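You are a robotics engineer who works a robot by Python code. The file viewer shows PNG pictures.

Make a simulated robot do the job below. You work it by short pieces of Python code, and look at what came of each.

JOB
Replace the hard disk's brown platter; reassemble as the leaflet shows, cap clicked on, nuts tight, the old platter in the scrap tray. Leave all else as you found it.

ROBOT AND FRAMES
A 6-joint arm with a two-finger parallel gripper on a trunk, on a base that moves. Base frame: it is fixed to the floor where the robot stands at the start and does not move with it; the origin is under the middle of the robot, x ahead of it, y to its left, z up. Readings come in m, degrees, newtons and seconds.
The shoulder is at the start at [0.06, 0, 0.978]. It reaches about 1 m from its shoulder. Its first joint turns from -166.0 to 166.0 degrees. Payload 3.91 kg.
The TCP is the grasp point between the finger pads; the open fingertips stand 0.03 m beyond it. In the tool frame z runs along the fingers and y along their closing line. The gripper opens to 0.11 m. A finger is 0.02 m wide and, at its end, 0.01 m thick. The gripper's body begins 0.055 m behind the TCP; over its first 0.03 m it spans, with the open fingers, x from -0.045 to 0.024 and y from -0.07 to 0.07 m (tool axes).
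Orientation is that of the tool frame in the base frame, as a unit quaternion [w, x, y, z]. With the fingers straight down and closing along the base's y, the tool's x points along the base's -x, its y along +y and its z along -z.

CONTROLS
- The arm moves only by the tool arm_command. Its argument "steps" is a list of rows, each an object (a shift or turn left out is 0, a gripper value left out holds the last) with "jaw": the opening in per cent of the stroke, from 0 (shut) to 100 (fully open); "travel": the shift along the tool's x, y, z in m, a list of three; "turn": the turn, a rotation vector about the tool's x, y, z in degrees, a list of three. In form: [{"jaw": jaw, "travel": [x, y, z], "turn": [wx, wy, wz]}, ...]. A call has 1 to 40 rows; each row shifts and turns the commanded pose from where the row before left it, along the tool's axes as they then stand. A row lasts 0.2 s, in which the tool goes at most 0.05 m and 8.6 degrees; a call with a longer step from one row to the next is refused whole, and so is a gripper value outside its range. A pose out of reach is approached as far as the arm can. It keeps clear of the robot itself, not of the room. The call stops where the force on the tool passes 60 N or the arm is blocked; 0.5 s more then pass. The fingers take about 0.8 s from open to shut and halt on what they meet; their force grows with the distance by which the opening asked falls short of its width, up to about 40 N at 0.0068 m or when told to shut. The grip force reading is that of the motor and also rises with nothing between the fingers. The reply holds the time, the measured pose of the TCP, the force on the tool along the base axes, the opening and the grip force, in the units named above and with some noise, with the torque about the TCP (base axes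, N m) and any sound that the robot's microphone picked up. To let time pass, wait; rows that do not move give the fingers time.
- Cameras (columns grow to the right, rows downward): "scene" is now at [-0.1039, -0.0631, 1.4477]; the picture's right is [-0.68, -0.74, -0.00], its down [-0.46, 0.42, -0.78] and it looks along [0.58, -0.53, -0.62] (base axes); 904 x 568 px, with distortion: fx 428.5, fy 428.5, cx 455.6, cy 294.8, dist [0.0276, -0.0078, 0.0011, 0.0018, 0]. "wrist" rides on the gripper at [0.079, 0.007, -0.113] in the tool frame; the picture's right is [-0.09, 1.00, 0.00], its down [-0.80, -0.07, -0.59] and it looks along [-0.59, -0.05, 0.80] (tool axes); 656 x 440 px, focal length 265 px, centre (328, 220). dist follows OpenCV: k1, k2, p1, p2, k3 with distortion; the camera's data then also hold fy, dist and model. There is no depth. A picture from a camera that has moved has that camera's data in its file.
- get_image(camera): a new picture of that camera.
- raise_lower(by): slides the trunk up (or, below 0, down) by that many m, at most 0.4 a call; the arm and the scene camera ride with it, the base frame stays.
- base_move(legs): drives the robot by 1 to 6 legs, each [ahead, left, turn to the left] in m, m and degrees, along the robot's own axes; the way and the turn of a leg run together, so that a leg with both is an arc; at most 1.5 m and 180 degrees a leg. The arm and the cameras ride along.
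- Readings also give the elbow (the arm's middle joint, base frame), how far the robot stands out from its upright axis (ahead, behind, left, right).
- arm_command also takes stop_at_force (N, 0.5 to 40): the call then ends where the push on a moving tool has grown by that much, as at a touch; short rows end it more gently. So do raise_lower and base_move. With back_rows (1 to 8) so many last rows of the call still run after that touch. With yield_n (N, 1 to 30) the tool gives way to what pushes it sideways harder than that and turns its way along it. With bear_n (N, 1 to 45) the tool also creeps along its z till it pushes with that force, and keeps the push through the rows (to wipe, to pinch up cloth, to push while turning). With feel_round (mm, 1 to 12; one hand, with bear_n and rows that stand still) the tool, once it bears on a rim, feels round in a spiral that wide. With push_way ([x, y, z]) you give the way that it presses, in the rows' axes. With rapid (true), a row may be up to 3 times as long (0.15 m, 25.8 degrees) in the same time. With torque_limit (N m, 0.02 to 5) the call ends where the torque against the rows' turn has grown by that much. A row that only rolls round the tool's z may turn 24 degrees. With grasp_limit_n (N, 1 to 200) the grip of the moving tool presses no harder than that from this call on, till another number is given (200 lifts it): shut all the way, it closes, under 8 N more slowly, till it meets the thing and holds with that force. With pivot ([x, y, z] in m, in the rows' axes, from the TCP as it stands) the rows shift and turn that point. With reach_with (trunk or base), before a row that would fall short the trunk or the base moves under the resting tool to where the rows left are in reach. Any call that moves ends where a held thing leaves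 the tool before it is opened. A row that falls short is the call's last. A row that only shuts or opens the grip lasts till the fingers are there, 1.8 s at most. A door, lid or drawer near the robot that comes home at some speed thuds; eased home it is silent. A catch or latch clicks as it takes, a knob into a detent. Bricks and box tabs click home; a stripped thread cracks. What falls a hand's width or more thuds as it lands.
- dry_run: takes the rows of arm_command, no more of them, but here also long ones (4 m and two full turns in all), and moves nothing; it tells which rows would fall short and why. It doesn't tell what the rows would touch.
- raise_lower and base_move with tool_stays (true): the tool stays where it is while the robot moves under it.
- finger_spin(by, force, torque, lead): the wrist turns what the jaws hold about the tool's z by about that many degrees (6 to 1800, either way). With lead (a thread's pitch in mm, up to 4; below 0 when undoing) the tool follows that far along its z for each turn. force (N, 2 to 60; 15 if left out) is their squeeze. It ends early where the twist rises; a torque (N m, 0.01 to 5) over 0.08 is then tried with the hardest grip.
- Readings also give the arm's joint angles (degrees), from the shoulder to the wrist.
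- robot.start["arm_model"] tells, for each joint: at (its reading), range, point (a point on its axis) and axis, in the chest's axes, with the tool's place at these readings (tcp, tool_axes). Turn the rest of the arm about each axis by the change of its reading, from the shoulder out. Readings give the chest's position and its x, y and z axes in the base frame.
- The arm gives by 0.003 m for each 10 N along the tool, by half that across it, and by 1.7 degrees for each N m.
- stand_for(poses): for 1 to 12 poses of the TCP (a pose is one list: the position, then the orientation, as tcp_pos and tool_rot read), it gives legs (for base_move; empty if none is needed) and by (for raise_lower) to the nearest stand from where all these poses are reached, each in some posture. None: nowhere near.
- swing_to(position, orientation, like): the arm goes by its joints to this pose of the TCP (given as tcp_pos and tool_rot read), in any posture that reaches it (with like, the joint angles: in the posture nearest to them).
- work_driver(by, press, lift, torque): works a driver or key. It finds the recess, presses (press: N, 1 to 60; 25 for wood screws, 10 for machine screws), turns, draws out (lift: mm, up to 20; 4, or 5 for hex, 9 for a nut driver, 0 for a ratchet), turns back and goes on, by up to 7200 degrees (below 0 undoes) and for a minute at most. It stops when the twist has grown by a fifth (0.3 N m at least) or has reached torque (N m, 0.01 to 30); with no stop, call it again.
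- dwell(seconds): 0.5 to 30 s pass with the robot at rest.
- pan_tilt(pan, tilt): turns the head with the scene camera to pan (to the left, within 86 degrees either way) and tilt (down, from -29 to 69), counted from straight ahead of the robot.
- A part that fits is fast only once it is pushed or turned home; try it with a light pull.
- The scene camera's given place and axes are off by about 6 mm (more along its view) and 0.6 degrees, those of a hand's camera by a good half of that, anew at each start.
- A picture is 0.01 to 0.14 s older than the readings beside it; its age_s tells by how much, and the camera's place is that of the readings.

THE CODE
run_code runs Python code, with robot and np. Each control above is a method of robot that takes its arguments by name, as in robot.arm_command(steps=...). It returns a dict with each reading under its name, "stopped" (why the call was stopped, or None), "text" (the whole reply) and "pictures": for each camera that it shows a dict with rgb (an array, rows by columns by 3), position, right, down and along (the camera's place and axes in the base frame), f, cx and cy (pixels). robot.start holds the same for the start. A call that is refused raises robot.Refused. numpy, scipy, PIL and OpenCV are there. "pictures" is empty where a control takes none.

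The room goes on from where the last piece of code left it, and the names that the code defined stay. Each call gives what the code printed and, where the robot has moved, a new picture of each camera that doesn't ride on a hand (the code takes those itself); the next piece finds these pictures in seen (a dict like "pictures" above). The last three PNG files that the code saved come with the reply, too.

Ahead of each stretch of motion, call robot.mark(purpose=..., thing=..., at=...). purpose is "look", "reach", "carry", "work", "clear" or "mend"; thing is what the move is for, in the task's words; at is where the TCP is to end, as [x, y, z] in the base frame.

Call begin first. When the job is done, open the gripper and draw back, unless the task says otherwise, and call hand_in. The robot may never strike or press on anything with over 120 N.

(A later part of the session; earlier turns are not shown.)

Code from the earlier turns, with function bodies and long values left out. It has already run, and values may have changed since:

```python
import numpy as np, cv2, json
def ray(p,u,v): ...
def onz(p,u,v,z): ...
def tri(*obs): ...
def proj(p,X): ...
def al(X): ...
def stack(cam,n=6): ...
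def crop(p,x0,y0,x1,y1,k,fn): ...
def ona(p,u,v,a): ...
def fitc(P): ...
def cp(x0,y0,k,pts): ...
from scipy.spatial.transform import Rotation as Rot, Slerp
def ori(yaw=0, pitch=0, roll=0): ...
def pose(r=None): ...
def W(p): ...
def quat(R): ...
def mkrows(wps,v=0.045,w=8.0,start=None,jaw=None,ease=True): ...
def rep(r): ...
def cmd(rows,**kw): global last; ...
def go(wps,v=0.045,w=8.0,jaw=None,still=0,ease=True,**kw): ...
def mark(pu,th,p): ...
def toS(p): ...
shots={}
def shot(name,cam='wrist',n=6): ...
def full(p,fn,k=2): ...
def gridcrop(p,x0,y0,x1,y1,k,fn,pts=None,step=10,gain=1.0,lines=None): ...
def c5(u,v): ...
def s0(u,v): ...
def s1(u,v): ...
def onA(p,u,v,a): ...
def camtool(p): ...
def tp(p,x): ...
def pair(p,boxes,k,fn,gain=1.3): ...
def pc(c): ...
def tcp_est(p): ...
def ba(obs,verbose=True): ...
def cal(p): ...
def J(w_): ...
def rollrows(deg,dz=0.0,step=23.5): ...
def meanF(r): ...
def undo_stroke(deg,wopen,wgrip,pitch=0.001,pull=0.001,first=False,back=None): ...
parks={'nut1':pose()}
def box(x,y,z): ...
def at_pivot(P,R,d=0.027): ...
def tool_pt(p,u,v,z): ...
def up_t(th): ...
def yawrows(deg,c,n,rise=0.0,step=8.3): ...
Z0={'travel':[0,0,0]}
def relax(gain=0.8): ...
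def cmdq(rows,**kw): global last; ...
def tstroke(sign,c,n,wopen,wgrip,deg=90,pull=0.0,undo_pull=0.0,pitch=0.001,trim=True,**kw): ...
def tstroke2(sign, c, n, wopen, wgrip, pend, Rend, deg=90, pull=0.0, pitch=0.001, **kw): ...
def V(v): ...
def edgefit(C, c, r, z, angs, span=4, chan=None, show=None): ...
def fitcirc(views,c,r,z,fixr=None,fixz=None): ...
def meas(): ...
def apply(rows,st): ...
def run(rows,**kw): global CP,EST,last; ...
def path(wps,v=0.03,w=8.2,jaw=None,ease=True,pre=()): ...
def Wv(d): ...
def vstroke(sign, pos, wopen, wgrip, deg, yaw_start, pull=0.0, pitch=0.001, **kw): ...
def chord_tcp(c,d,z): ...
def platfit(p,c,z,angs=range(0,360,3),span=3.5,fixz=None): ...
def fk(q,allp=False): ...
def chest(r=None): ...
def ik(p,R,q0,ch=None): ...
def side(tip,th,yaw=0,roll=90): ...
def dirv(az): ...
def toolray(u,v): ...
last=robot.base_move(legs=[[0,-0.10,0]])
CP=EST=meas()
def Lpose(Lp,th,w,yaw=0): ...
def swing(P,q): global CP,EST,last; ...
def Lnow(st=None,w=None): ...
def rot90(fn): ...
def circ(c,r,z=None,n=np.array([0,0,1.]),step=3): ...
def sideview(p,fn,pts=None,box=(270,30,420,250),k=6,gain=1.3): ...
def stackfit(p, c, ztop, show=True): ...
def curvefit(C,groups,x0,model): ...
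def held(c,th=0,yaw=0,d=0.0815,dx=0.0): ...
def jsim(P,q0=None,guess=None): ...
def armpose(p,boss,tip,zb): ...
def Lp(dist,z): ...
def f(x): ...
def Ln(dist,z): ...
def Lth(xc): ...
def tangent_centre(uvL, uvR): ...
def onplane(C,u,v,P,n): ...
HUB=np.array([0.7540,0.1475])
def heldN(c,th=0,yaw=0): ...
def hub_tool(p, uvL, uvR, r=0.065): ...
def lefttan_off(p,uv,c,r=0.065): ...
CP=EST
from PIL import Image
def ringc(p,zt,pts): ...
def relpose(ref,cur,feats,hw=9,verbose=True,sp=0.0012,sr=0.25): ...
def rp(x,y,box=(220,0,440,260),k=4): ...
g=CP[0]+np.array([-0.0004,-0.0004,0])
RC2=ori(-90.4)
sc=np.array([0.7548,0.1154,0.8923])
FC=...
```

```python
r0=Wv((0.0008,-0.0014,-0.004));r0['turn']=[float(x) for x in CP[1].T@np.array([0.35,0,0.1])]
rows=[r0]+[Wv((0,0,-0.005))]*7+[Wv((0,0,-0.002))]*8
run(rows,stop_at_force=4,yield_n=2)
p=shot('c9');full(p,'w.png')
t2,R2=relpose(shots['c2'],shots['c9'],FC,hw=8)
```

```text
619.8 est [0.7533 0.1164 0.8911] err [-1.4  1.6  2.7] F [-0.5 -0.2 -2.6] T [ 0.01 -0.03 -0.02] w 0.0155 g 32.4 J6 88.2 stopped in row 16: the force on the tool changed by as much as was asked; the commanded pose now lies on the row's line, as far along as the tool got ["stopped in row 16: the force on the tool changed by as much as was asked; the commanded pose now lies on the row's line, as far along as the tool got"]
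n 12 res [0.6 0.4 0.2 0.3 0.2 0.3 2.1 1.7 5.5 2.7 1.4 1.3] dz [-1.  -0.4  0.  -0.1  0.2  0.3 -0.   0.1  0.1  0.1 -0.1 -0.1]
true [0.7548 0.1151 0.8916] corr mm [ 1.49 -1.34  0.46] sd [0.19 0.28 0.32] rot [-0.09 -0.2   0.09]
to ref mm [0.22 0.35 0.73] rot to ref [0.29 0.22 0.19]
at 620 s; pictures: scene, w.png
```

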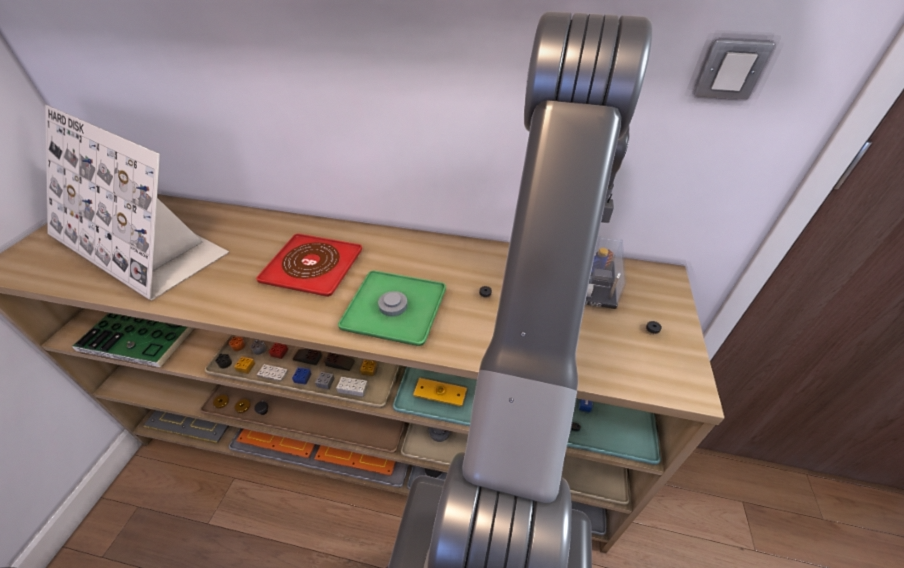

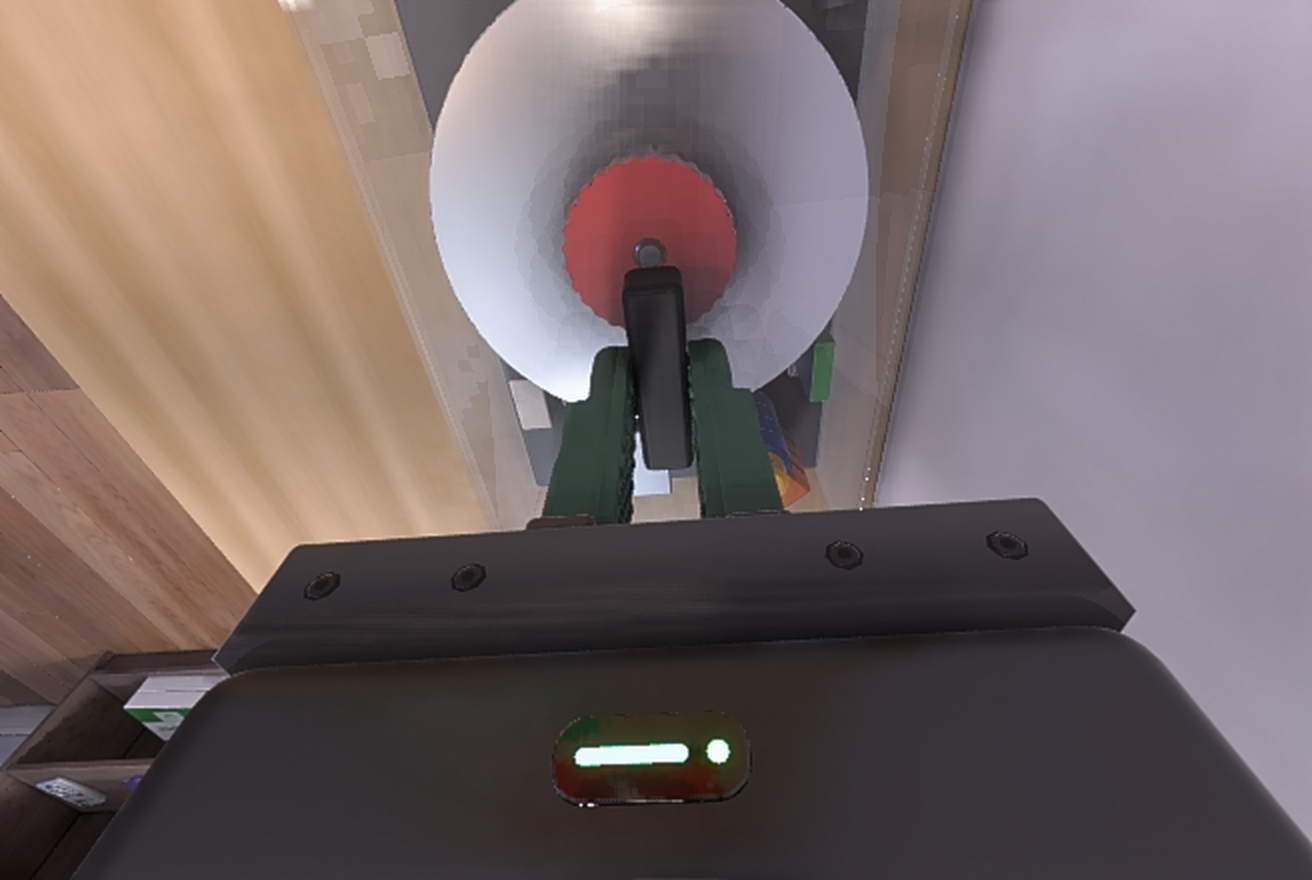

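```python
for n in ['v1','v2','v3','v4','v5','v6','v7','n1','r1','r2','r3','r4','r5','r6','r7','r8','r9','n2']:
    try:
        e_=cal(shots[n])['est'];print(n,e_[0],'yaw',round(np.degrees(np.arctan2(-e_[1][1,0],-e_[1][0,0])),1),'z',e_[1][:,2].round(3),shots[n]['w'])
    except Exception as ex: print(n,ex)
print(parks['nut1'][0],parks['nut2'][0])
mark('clear','cover',(0.754,0.115,0.915))
run([{'jaw':J(0.03)},Z0,Wv((0,0,0.008)),Wv((0,0,0.014))])
p=shot('c10')
gn=np.array([0.6396,-0.0503,0.8118]);RN=ori(20)
mark('reach','front cover nut',gn)
rows=path([(np.array([0.745,0.10,0.925]),ori(-80)),(np.array([0.655,-0.025,0.92]),ori(-20)),(gn+[0.001,0.001,0.06],ori(12)),(gn+[0,0,0.025],RN)],v=0.04);rows[3]['jaw']=J(0.038)
run(rows)
p=shot('f1');pair([shots['n1'],shots['f1']],[(290,130,380,240)]*2,7,'g.png');full(p,'w.png')
```

```text
v1 [0.6467 0.1151 0.913 ] yaw -0.3 z [ 0.339  0.001 -0.941] 0.11
v2 [0.6916 0.0367 0.9261] yaw 0.2 z [-0.001 -0.005 -1.   ] 0.0497
v3 [0.6991 0.032  0.9033] yaw -0.4 z [-0.002 -0.002 -1.   ] 0.0417
v4 [0.6985 0.0329 0.8896] yaw -0.3 z [-0.002 -0.001 -1.   ] 0.0417
v5 [0.6964 0.0328 0.8897] yaw -0.0 z [ 0.006  0.003 -1.   ] 0.0412
v6 [0.6955 0.0321 0.8922] yaw 130.2 z [-0.007  0.005 -1.   ] 0.0411
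v7 [0.6954 0.0321 0.8955] yaw 130.5 z [-0.007  0.011 -1.   ] 0.0258
n1 [ 0.64   -0.0499  0.8114] yaw -0.0 z [ 0.002 -0.005 -1.   ] 0.0258
r1 [0.8079 0.2082 0.9096] yaw -50.1 z [ 0.171 -0.196 -0.966] 0.0397
r2 [0.8069 0.2066 0.8909] yaw -44.9 z [ 0.204 -0.213 -0.956] 0.0397
r3 [0.8047 0.196  0.8917] yaw 45.1 z [ 0.206  0.208 -0.956] 0.0261
r4 [0.8045 0.1961 0.8923] yaw 45.3 z [ 0.203  0.205 -0.957] 0.0261
r5 [0.8044 0.196  0.9013] yaw 44.9 z [ 0.201  0.205 -0.958] 0.0258
r6 [0.8054 0.1967 0.8963] yaw 45.0 z [ 0.209  0.211 -0.955] 0.0263
r7 [0.8051 0.1962 0.9011] yaw 45.3 z [ 0.211  0.212 -0.954] 0.0263
r8 [0.8056 0.1966 0.8957] yaw 45.0 z [ 0.207  0.209 -0.956] 0.0261
r9 [0.8052 0.1963 0.9084] yaw 45.0 z [ 0.21   0.209 -0.955] 0.0261
n2 [0.6608 0.289  0.8152] yaw 0.2 z [ 0.291 -0.002 -0.957] 0.0261
[ 0.6396 -0.0503  0.8118] [0.66   0.2888 0.8148]
621.4 est [0.7547 0.1168 0.913 ] err [ 1.2  0.4 -0.9] F [-0.3 -0.5  0.2] T [ 0.03  0.01 -0.01] w 0.0291 g 0.1 J6 88.3  
624.9 est [ 0.6383 -0.0495  0.8346] err [-1.3  0.8 -2.2] F [-0.1 -0.   1.4] T [ 0.02 -0.02 -0.02] w 0.0376 g 0.1 J6 -40.8
at 625 s; pictures: scene, g.png, w.png
```

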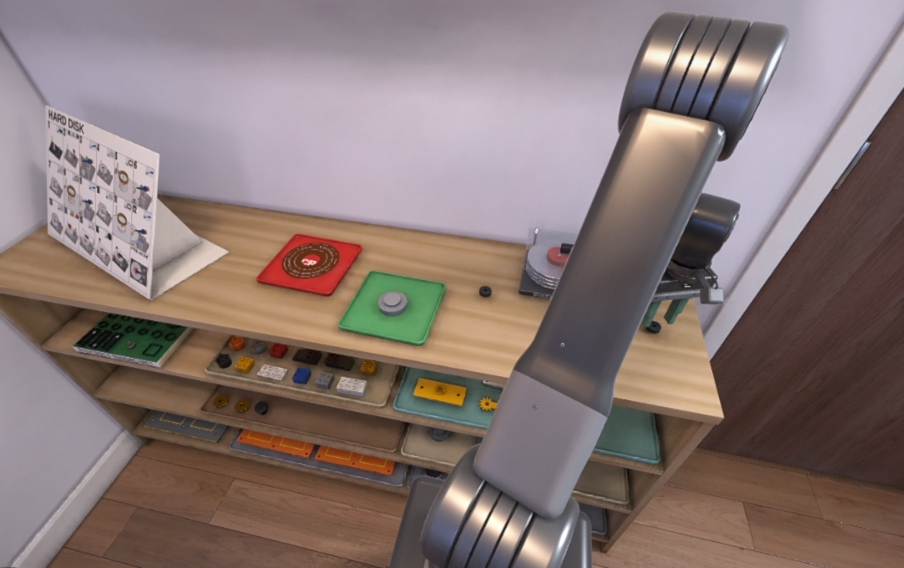

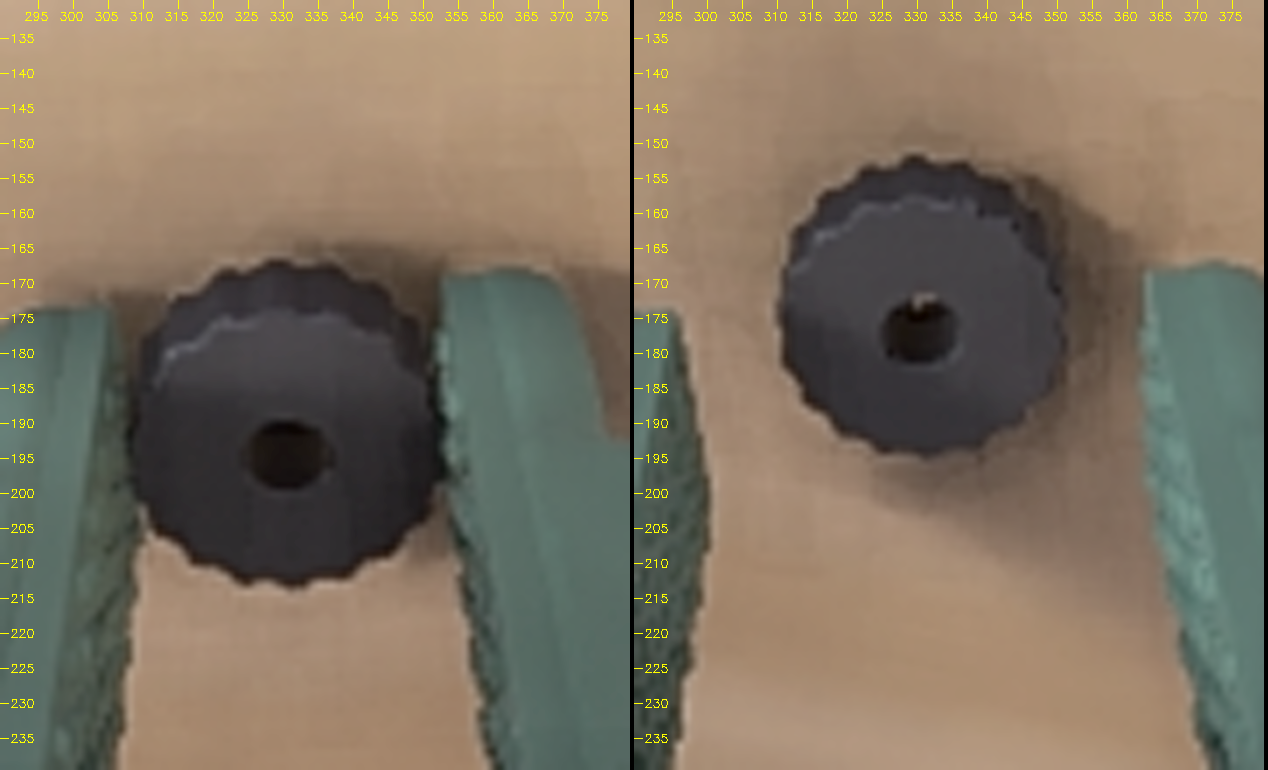

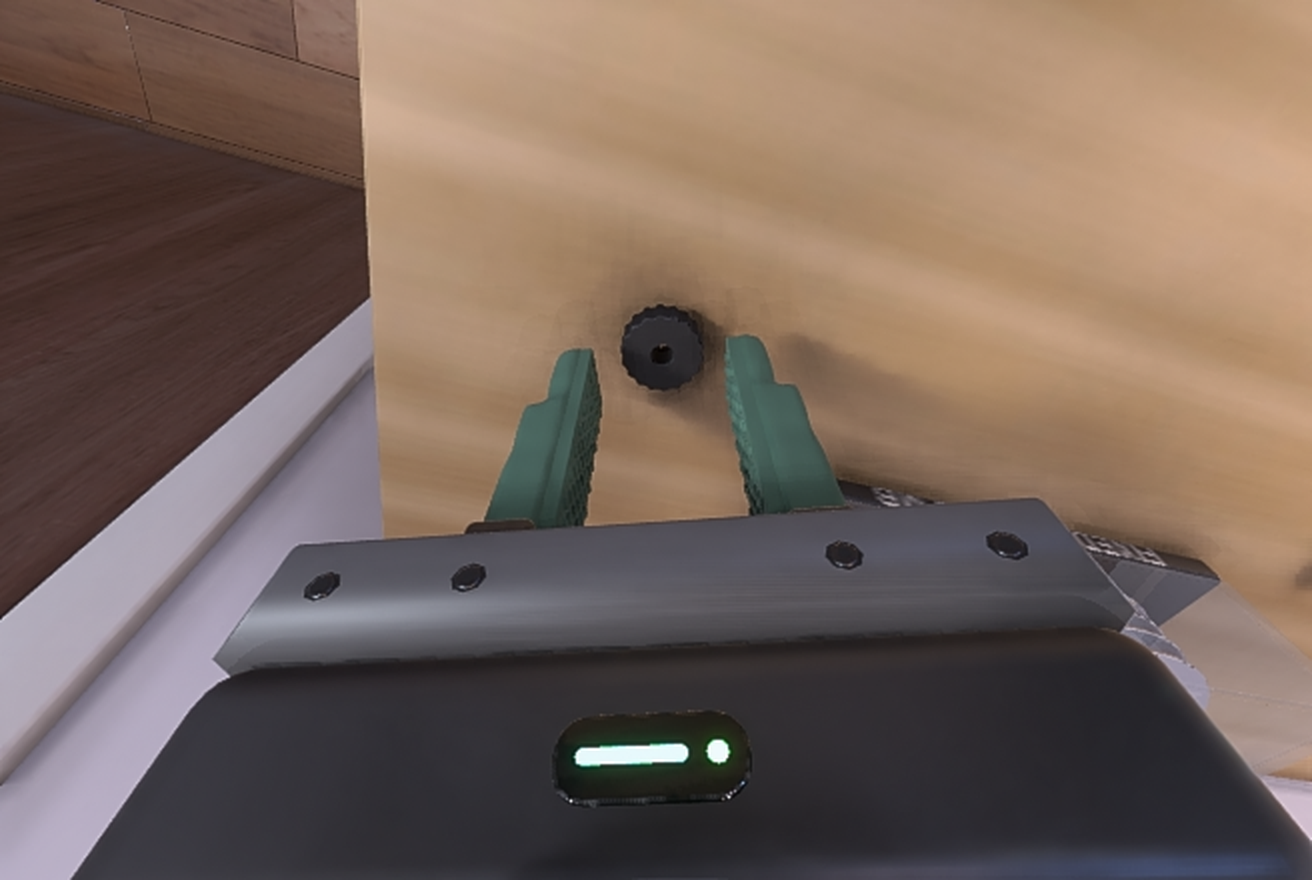

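```python
for z in (0.790,0.7915):
    print(z,tool_pt(shots['n1'],330.6,194.6,z),tool_pt(shots['f1'],330.4,176.8,z),onz(cal(shots['f1']),330.4,176.8,z))
print(EST[0],CP[0])
pair([shots[n] for n in('v3','v4','v5','v6','v7')],[(305,150,355,220)]*5,6,'g.png')
Image.fromarray(np.vstack([shots['v6']['rgb'][:290],shots['v7']['rgb'][:290]]).astype(np.uint8)).resize((1312,1160),Image.LANCZOS).save('w.png')
```

```text
0.79 [-0.001   0.0001  0.0214] [-0.0015  0.0001  0.0446] [ 0.6396 -0.0489  0.79  ]
0.7915 [-0.0001  0.0001  0.0199] [-0.0007  0.0001  0.0431] [ 0.6388 -0.0491  0.7915]
[ 0.6383 -0.0495  0.8346] [ 0.6391 -0.05    0.836 ]
at 625 s; pictures: g.png, w.png
```

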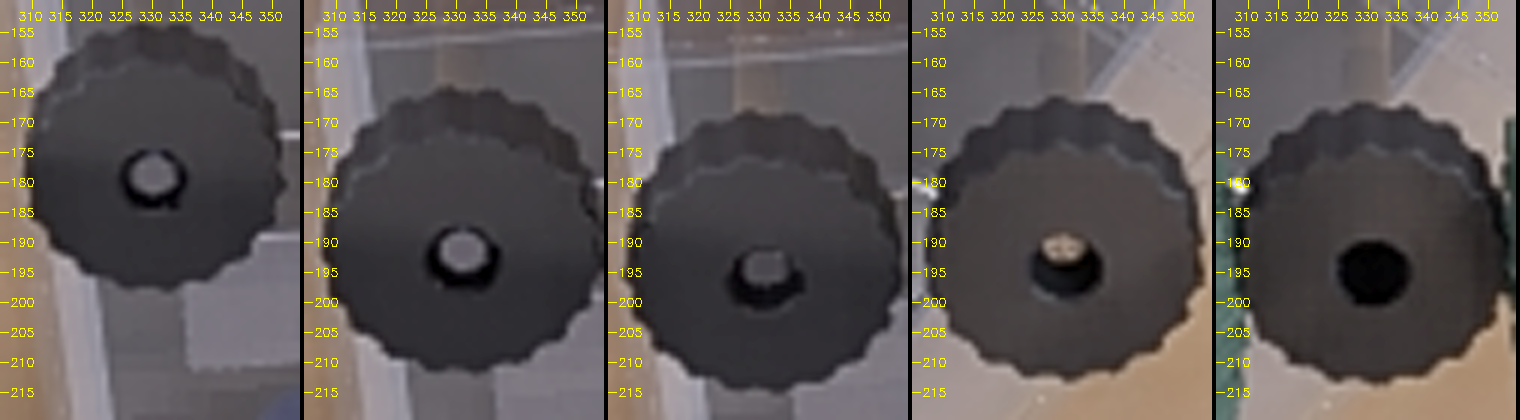

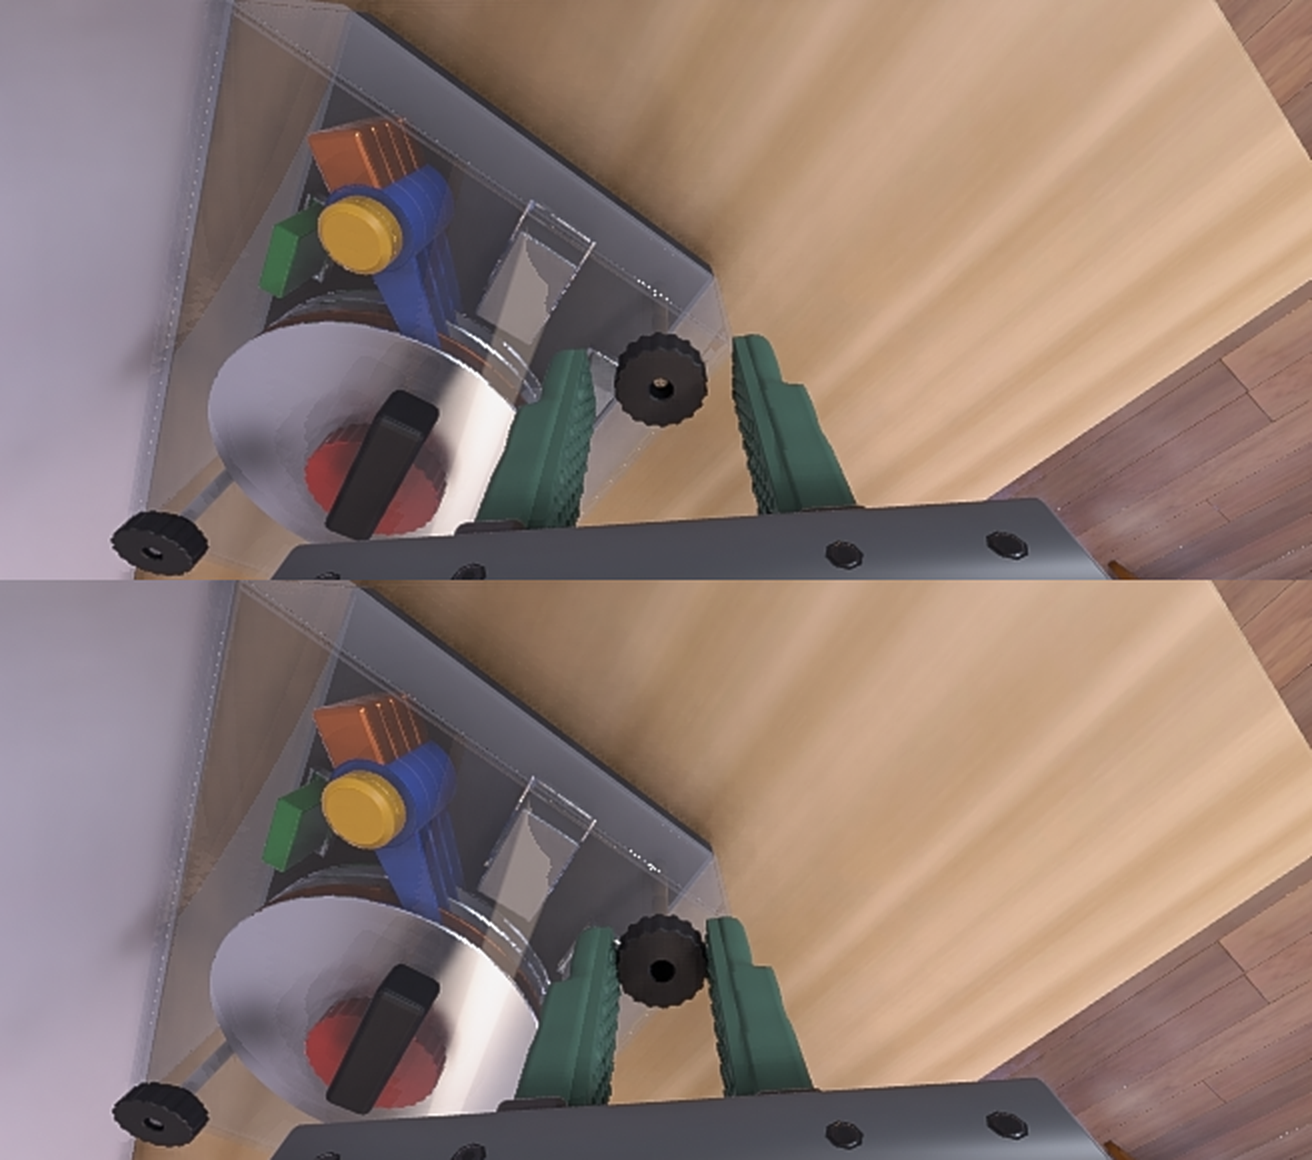

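```python
g=CP[0]+CP[1]@np.array([-0.0005,0,0]);g[2]=0.8128
run(path([(g,RN)],v=0.015)+[{'jaw':J(0.0225)},Z0])
p=shot('f2')
sn=np.array([0.6957,0.0322,0.889])
if 0.024<last['gripper_width']<0.028:
    mark('carry','front cover nut onto its stud',sn+[0,0,0.004])
    run(path([(g+[0,0,0.03],ori(35)),(np.array([0.645,-0.04,0.905]),ori(70)),(np.array([0.685,0.017,0.918]),ori(112)),(sn+[0,0,0.024],ori(126)),(sn+[0,0,0.014],ori(130))],v=0.035))
    p=shot('f3');pair([shots['v7'],shots['f2'],shots['f3']],[(305,150,355,220)]*3,8,'g.png');full(p,'w.png')
    FN=[(179,118,0.848,0.002),(155,68,0.833,0.004),(200,61,0.80,0.006),(139,147,0.826,0.006),(137,114,0.826,0.006),(265,101,0.80,0.006),(297,122,0.80,0.006),(260,118,0.826,0.004),(356,136,0.79,0.005),(174,3,0.79,0.005),(105,205,0.836,0.002),(196,196,0.865,0.006),(218,203,0.865,0.006),(163,262,0.874,0.002),(323,146,0.85,0.02),(160,140,0.80,0.01)]
    t2,R2=relpose(shots['v6'],shots['f3'],FN,hw=8)
    t2,R2=relpose(shots['v6'],shots['v7'],FN,hw=8)
```

```text
626.6 est [ 0.6397 -0.05    0.8124] err [ 0.1 -0.2 -0.4] F [0.2 0.1 0.8] T [ 0.    0.   -0.02] w 0.0262 g 19.3 J6 -41.0  
630.1 est [0.6955 0.0311 0.9029] err [-0.2 -1.1 -0.1] F [ 0.2 -0.5  0.7] T [-0.01  0.   -0.03] w 0.0261 g 19.8 J6 -141.2  
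n 14 res [0.4 0.1 1.3 0.9 0.6 0.4 0.2 0.5 0.4 2.  0.5 0.5 0.4 0.2] dz [ 0.3 -0.4  2.5 -7.6 -0.6  1.3 -1.5 -1.2  2.3 -0.1 -0.4 -1.7  0.3  0.8]
true [0.6954 0.0308 0.9021] corr mm [-0.14 -0.29 -0.74] sd [0.29 0.32 0.37] rot [-0.   -0.27  0.08]
to ref mm [ 0.07  1.31 -9.88] rot to ref [0.27 0.82 0.03]
n 15 res [0.4 0.4 0.3 0.3 0.3 0.1 0.2 0.2 0.2 3.2 0.  0.  0.2 0.  0.2] dz [ 0.1 -0.3  0.1 -0.9 -0.3 -0.   0.1 -0.  -0.   0.9 -0.   0.  -0.8 -0.
 -0.3]
true [0.6952 0.0318 0.8943] corr mm [-0.19 -0.3  -1.19] sd [0.17 0.22 0.27] rot [-0.1  -0.14  0.13]
to ref mm [ 0.24  0.29 -2.04] rot to ref [-0.24  0.13 -0.49]
at 630 s; pictures: scene, g.png, w.png
```

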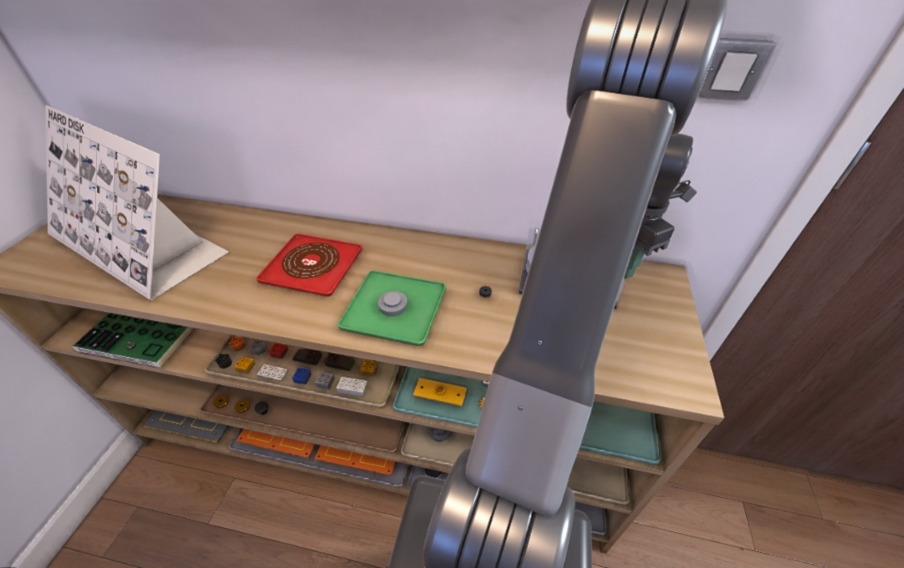

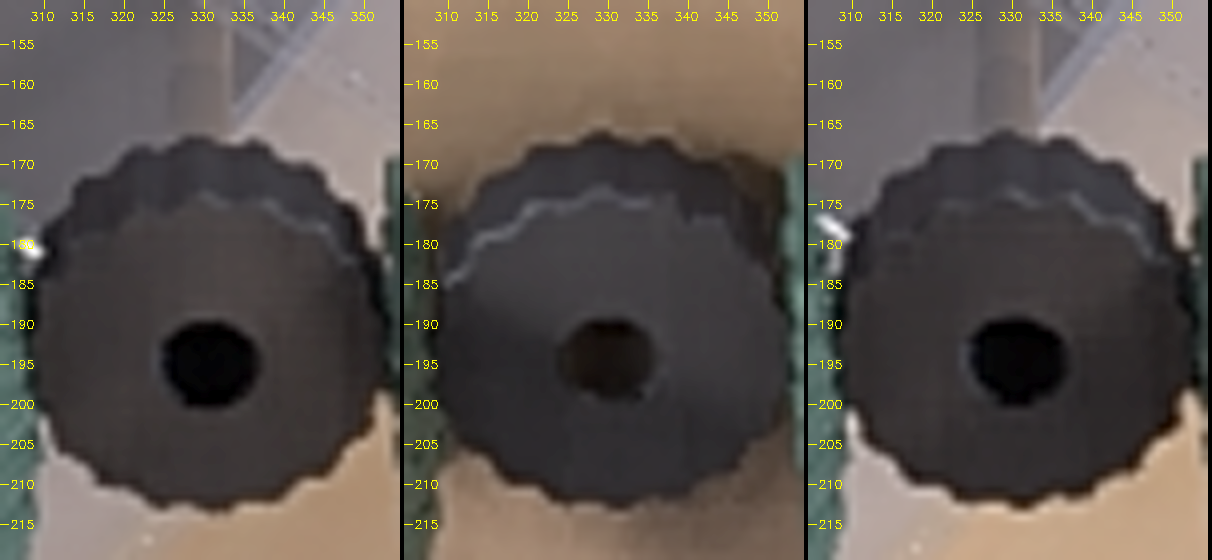

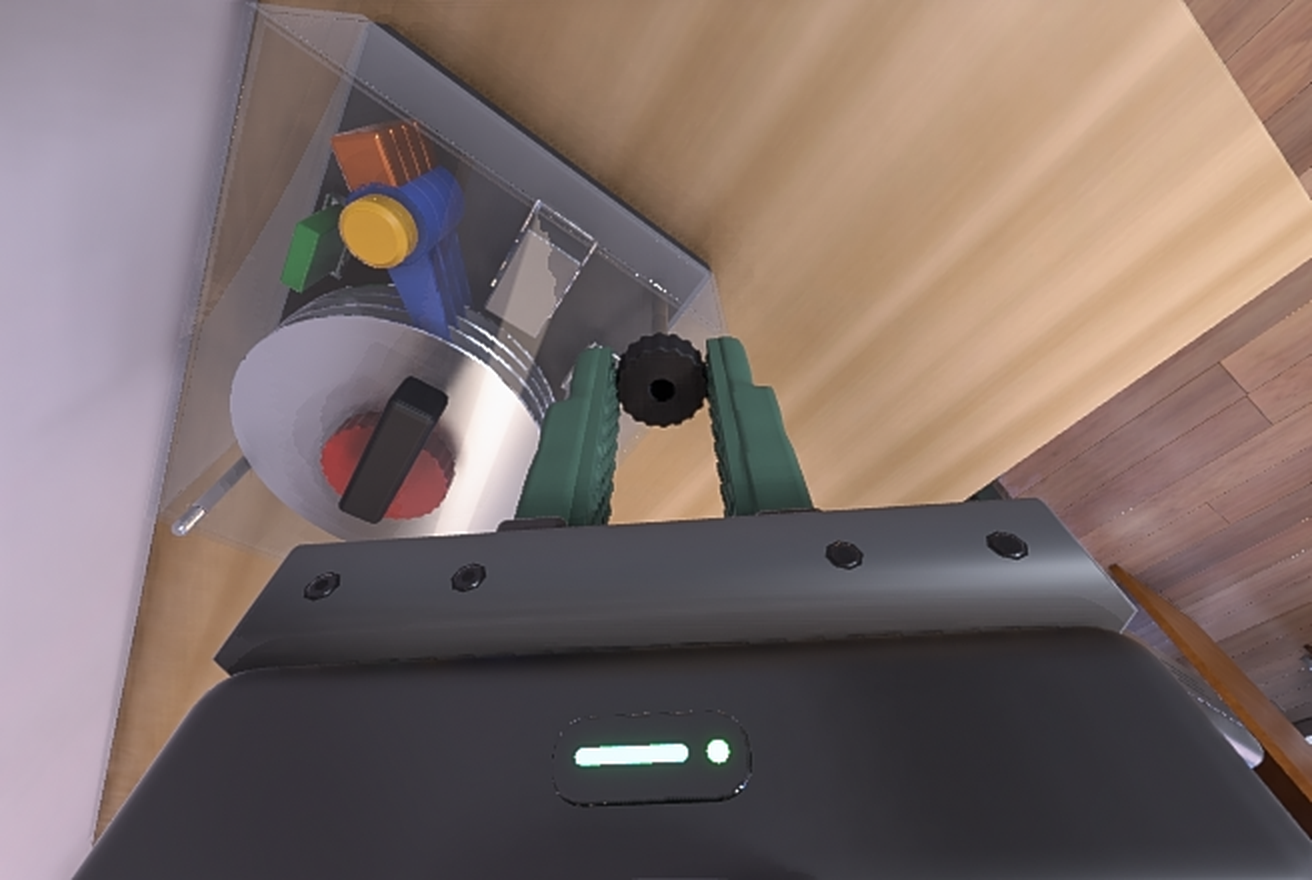

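```python
rows=[Wv((-0.0003,0.0014,-0.0015))]+[Wv((0,0,-0.0012))]*9
run(rows,stop_at_force=3,yield_n=1.5)
p=shot('f4');pair([shots['v6'],shots['f4']],[(305,150,355,220)]*2,9,'g.png')
t2,R2=relpose(shots['v6'],shots['f4'],FN,hw=8)
```

```text
632.2 est [0.6945 0.0326 0.8944] err [-0.6 -1.   4.1] F [-1.7  2.5 -1.3] T [ 0.06  0.05 -0.01] w 0.0261 g 19.3 J6 -141.0 stopped in row 9: the force on the tool changed by as much as was asked; the commanded pose now lies on the row's line, as far along as the tool got ["stopped in row 9: the force on the tool changed by as much as was asked; the commanded pose now lies on the row's line, as far along as the tool got"]
n 14 res [0.6 0.5 0.5 0.5 0.8 0.2 0.3 0.8 0.4 2.3 1.  0.7 0.8 0.7] dz [-0.3  0.   0.5 -0.4 -2.1  0.2 -0.9 -1.   0.8  1.3 -0.2  2.2  2.4  0.2]
true [0.6952 0.0324 0.8929] corr mm [ 0.72 -0.27 -1.48] sd [0.29 0.31 0.39] rot [ 0.06 -0.1   0.05]
to ref mm [ 0.24 -0.24 -0.67] rot to ref [0.09 0.51 0.18]
at 632 s; pictures: scene, g.png
```

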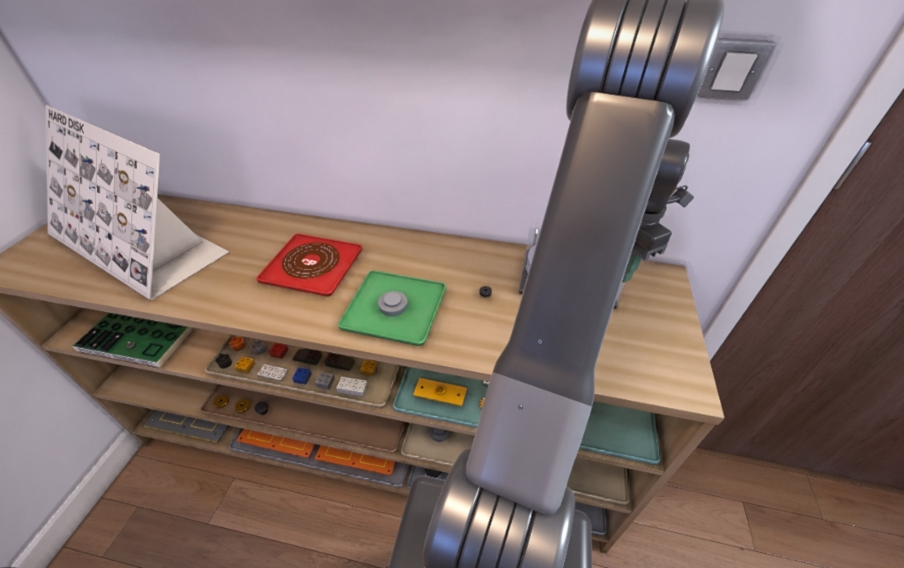

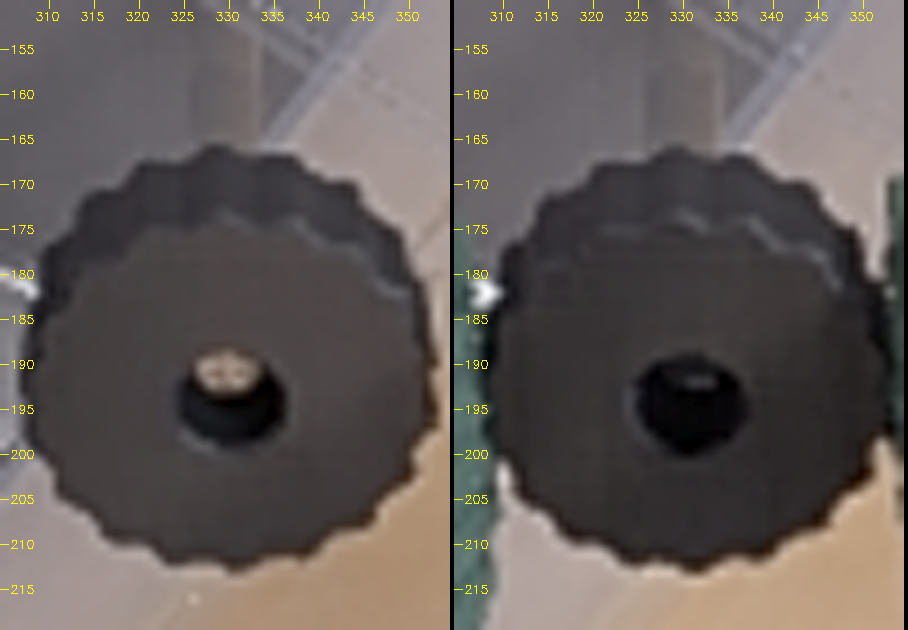

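```python
mark('work','front cover nut, screw on',sn)
run([Wv((-0.0002,0.0004,-0.0005))]+rollrows(290,0,step=21)+[Z0]*2,bear_n=3,torque_limit=0.25)
p=shot('f5');pair([shots['v4'],shots['f4'],shots['f5']],[(305,150,355,220)]*3,9,'g.png')
```

```text
636.2 est [0.6952 0.0324 0.8926] err [ 0.4 -0.1 -2.6] F [ 1.1 -1.4  3.2] T [ 0.03 -0.03  0.03] w 0.0261 g 19.3 J6 149.2
at 636 s; pictures: scene, g.png
```

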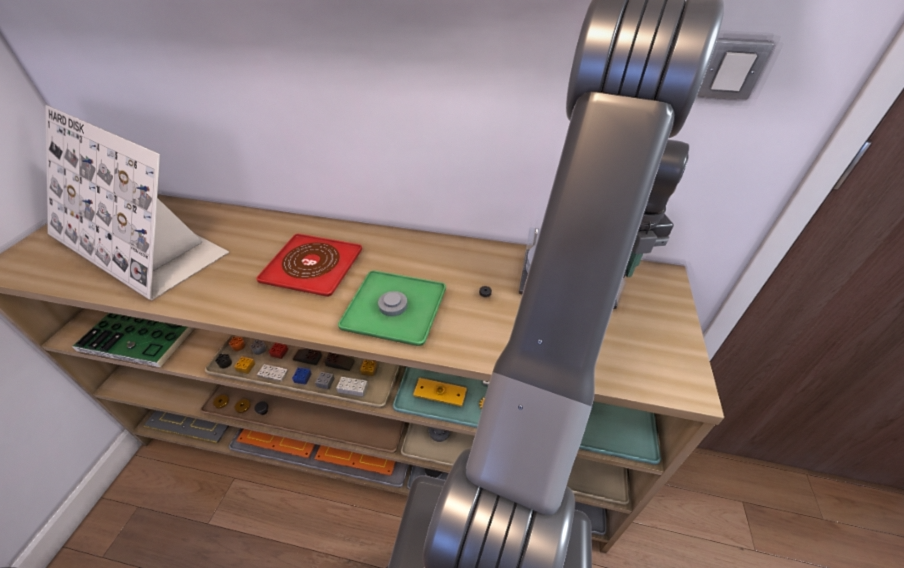

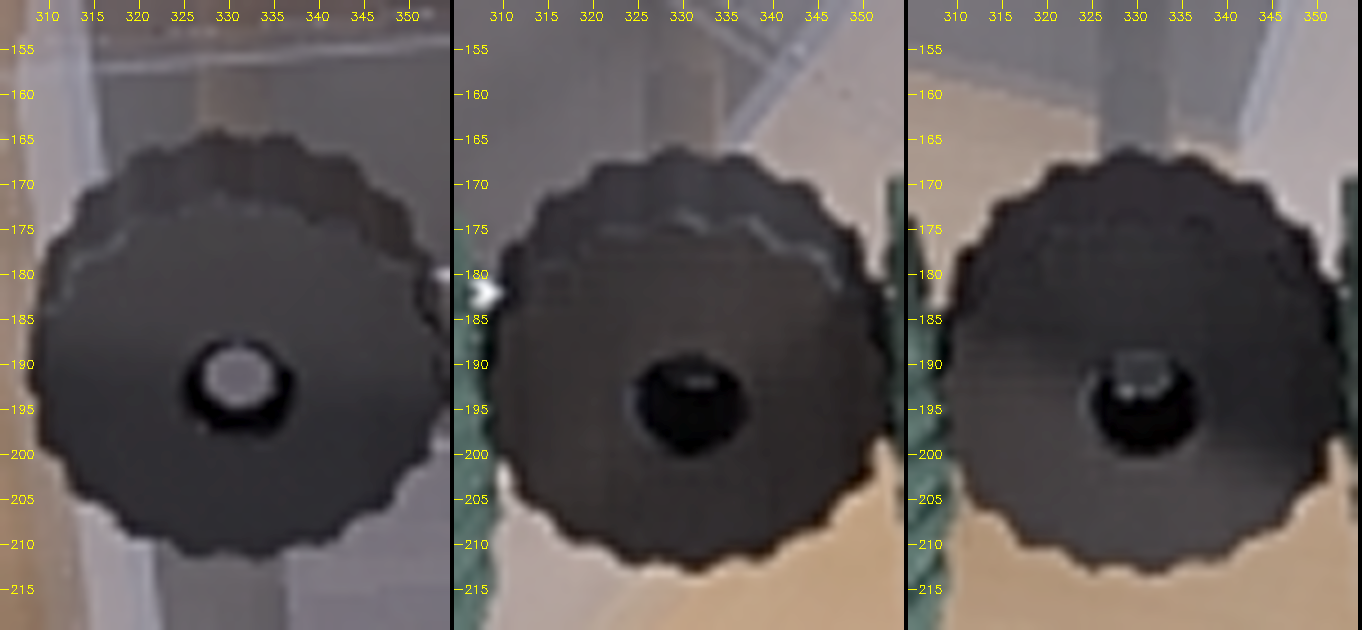

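```python
ims=[shots['f5']]
for i in range(4):
    r=vstroke(-1,np.array([0.6954,0.0322,0.8925-0.0007*i]),0.033,0.0238,300,140,pitch=0.001,torque_limit=0.13)
    ims.append(shot('ff%d'%i))
    if r['stopped'] or abs(r['ft_torque'][2])>0.12: break
pair(ims+[shots['v4']],[(318,160,343,215)]*(len(ims)+1),9,'g.png')
```

```text
644.0 est [0.6951 0.0327 0.891 ] err [-0.5  0.7 -1.3] F [ 1.1 -1.   2.1] T [-0.06 -0.04 -0.05] w 0.0264 g 11.5 J6 149.0  
651.5 est [0.6953 0.0327 0.8906] err [-0.2  0.1 -1.1] F [0.7 2.4 2.2] T [ 0.   -0.04 -0.06] w 0.0264 g 14.9 J6 148.8  
659.1 est [0.6952 0.0332 0.89  ] err [-0.3  0.8 -1. ] F [0.6 1.2 2.4] T [-0.02 -0.01 -0.01] w 0.0264 g 15.1 J6 148.9  
666.7 est [0.6961 0.0324 0.889 ] err [ 0.8 -0.2 -0.3] F [-0.9  2.5 -0.8] T [ 0.02 -0.06 -0.17] w 0.0261 g 14.7 J6 111.8 stopped in row 30: the torque grew by the amount asked; the commanded pose is now the measured one ['stopped in row 30: the torque grew by the amount asked; the commanded pose is now the measured one']
at 667 s; pictures: scene, g.png
```

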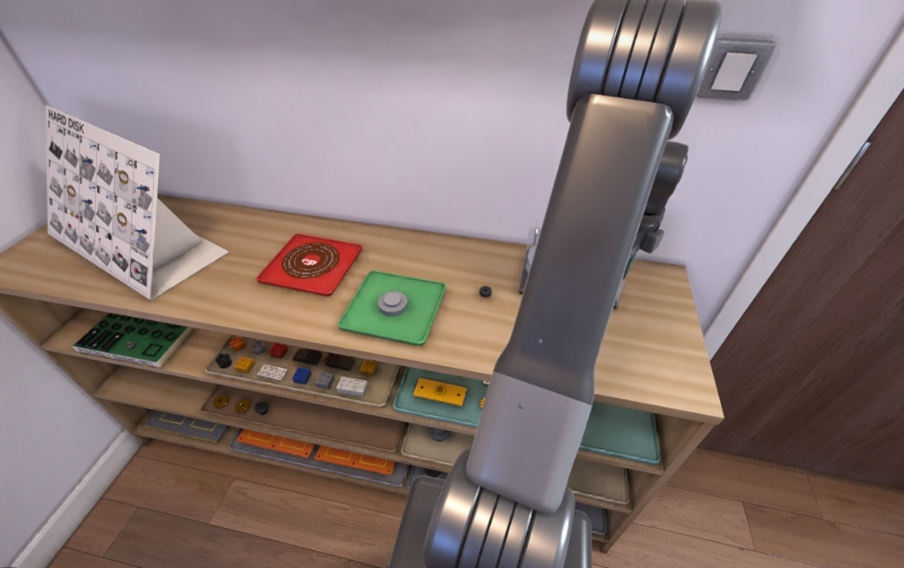

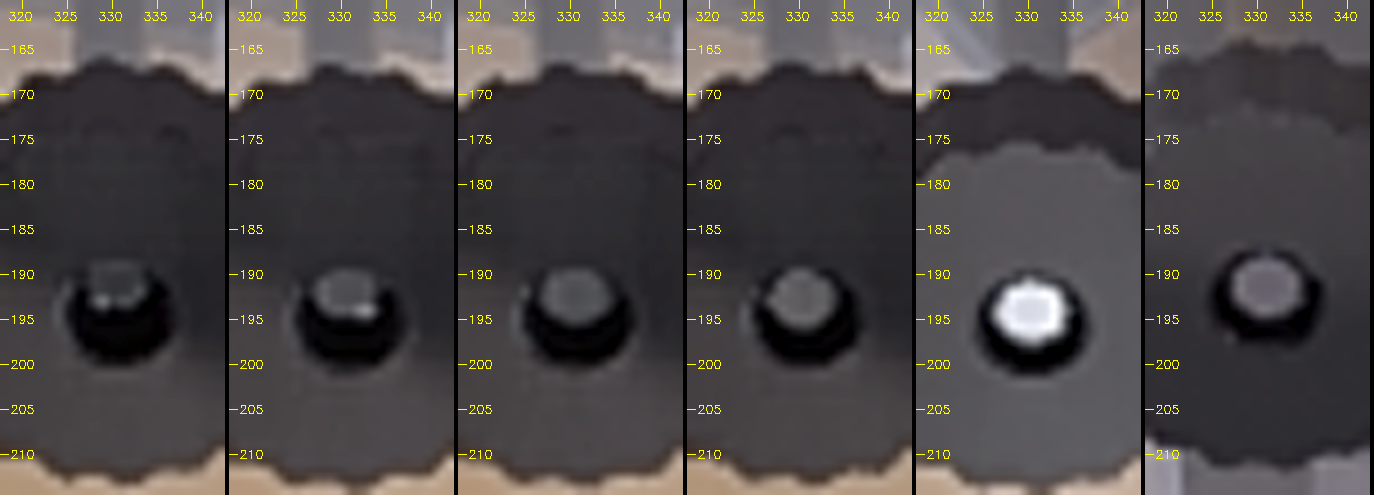

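```python
j0=last['joint angles'][-1]
run([{'jaw':J(0.0195)}]+rollrows(30,0,step=1.5)+[Z0]*2,torque_limit=0.5)
print(last['joint angles'][-1]-j0,last['ft_torque'])
p=shot('f6');pair([shots['ff3'],p,shots['v4']],[(305,160,355,220)]*3,9,'g.png')
```

```text
674.8 est [0.6962 0.0326 0.8886] err [ 0.4  0.3 -0.5] F [-2.8  1.8 -0.4] T [-0.28 -0.14  0.18] w 0.0255 g 37.4 J6 140.4  
28.60000000000001 [-0.26, 0.18, 0.18]
at 675 s; pictures: scene, g.png
```

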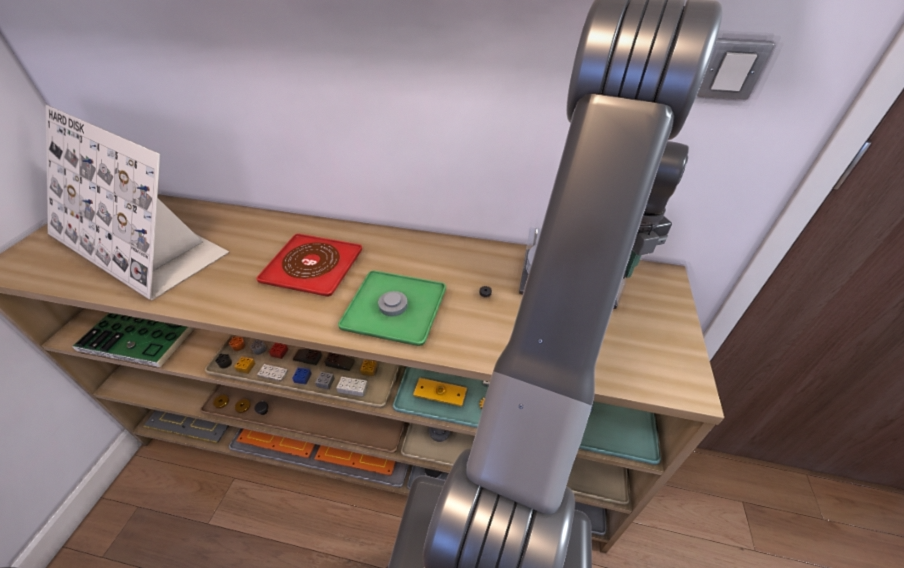

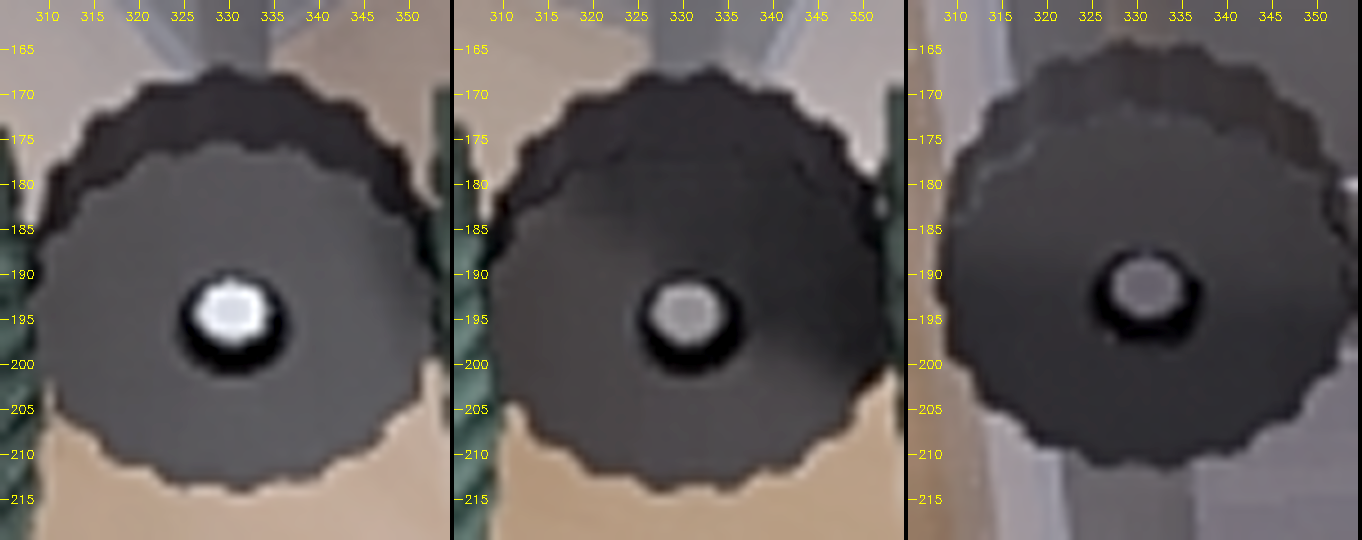

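```python
j0=last['joint angles'][-1]
r0=Wv((-0.0004,0.0003,0));r0['turn']=[-0.5,0,0]
run([r0]+rollrows(6,0,step=1.5)+[Z0]*1)
print(last['joint angles'][-1]-j0,last['ft_torque'])
p=shot('f7');pair([shots['ff3'],shots['f6'],p],[(305,160,355,220)]*3,9,'g.png')
def knurl(p,c=(330.6,195.6),N=18):
    # phase of the knurl, from the outline of the nut's top face as seen from the hand
    C=cal(p);t,R=C['est'];z=t[2]-0.02;X=onz(C,*c,z);g=p['rgb'].astype(np.float32).mean(2)
    an=np.radians(np.r_[np.arange(125,236,1.)]);out=[]
    for r_ in (0.0126,0.0130,0.0134):
        P=X+r_*(np.cos(an)[:,None]*R[:,0]+np.sin(an)[:,None]*R[:,1]);uv=proj(C,P).astype(np.float32)
        s_=cv2.remap(g,uv[None,:,0],uv[None,:,1],cv2.INTER_LINEAR)[0];s_=s_-np.polyval(np.polyfit(an,s_,3),an);out.append(s_)
    s_=np.mean(out,0);res={}
    for n_ in (16,17,18,19,20,22,24):
        z_=(s_*np.exp(-1j*n_*(an-np.pi))).mean();res[n_]=(round(abs(z_),1),round(-np.degrees(np.angle(z_))/n_,1))
    return res
for n in('ff3','f6','f7'): print(n,knurl(shots[n]))
```

```text
676.2 est [0.6964 0.0328 0.889 ] err [ 0.5  0.5 -0.7] F [-0.2 -0.9  2.2] T [-0.03 -0.01  0.33] w 0.0256 g 38.9 J6 146.6  
6.199999999999989 [-0.02, 0.02, 0.33]
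ff3 {16: (np.float64(8.6), np.float64(-8.8)), 17: (np.float64(12.8), np.float64(-8.4)), 18: (np.float64(13.3), np.float64(-7.8)), 19: (np.float64(10.0), np.float64(-7.3)), 20: (np.float64(4.8), np.float64(-6.3)), 22: (np.float64(2.8), np.float64(0.3)), 24: (np.float64(0.5), np.float64(-2.7))}
f6 {16: (np.float64(8.2), np.float64(3.5)), 17: (np.float64(12.9), np.float64(3.4)), 18: (np.float64(14.2), np.float64(3.2)), 19: (np.float64(11.4), np.float64(3.0)), 20: (np.float64(5.9), np.float64(2.7)), 22: (np.float64(2.7), np.float64(-4.7)), 24: (np.float64(0.9), np.float64(-2.8))}
f7 {16: (np.float64(6.9), np.float64(-2.5)), 17: (np.float64(12.0), np.float64(-2.7)), 18: (np.float64(13.8), np.float64(-2.7)), 19: (np.float64(11.5), np.float64(-2.7)), 20: (np.float64(6.4), np.float64(-2.8)), 22: (np.float64(2.2), np.float64(6.3)), 24: (np.float64(0.8), np.float64(6.3))}
at 676 s; pictures: scene, g.png
```

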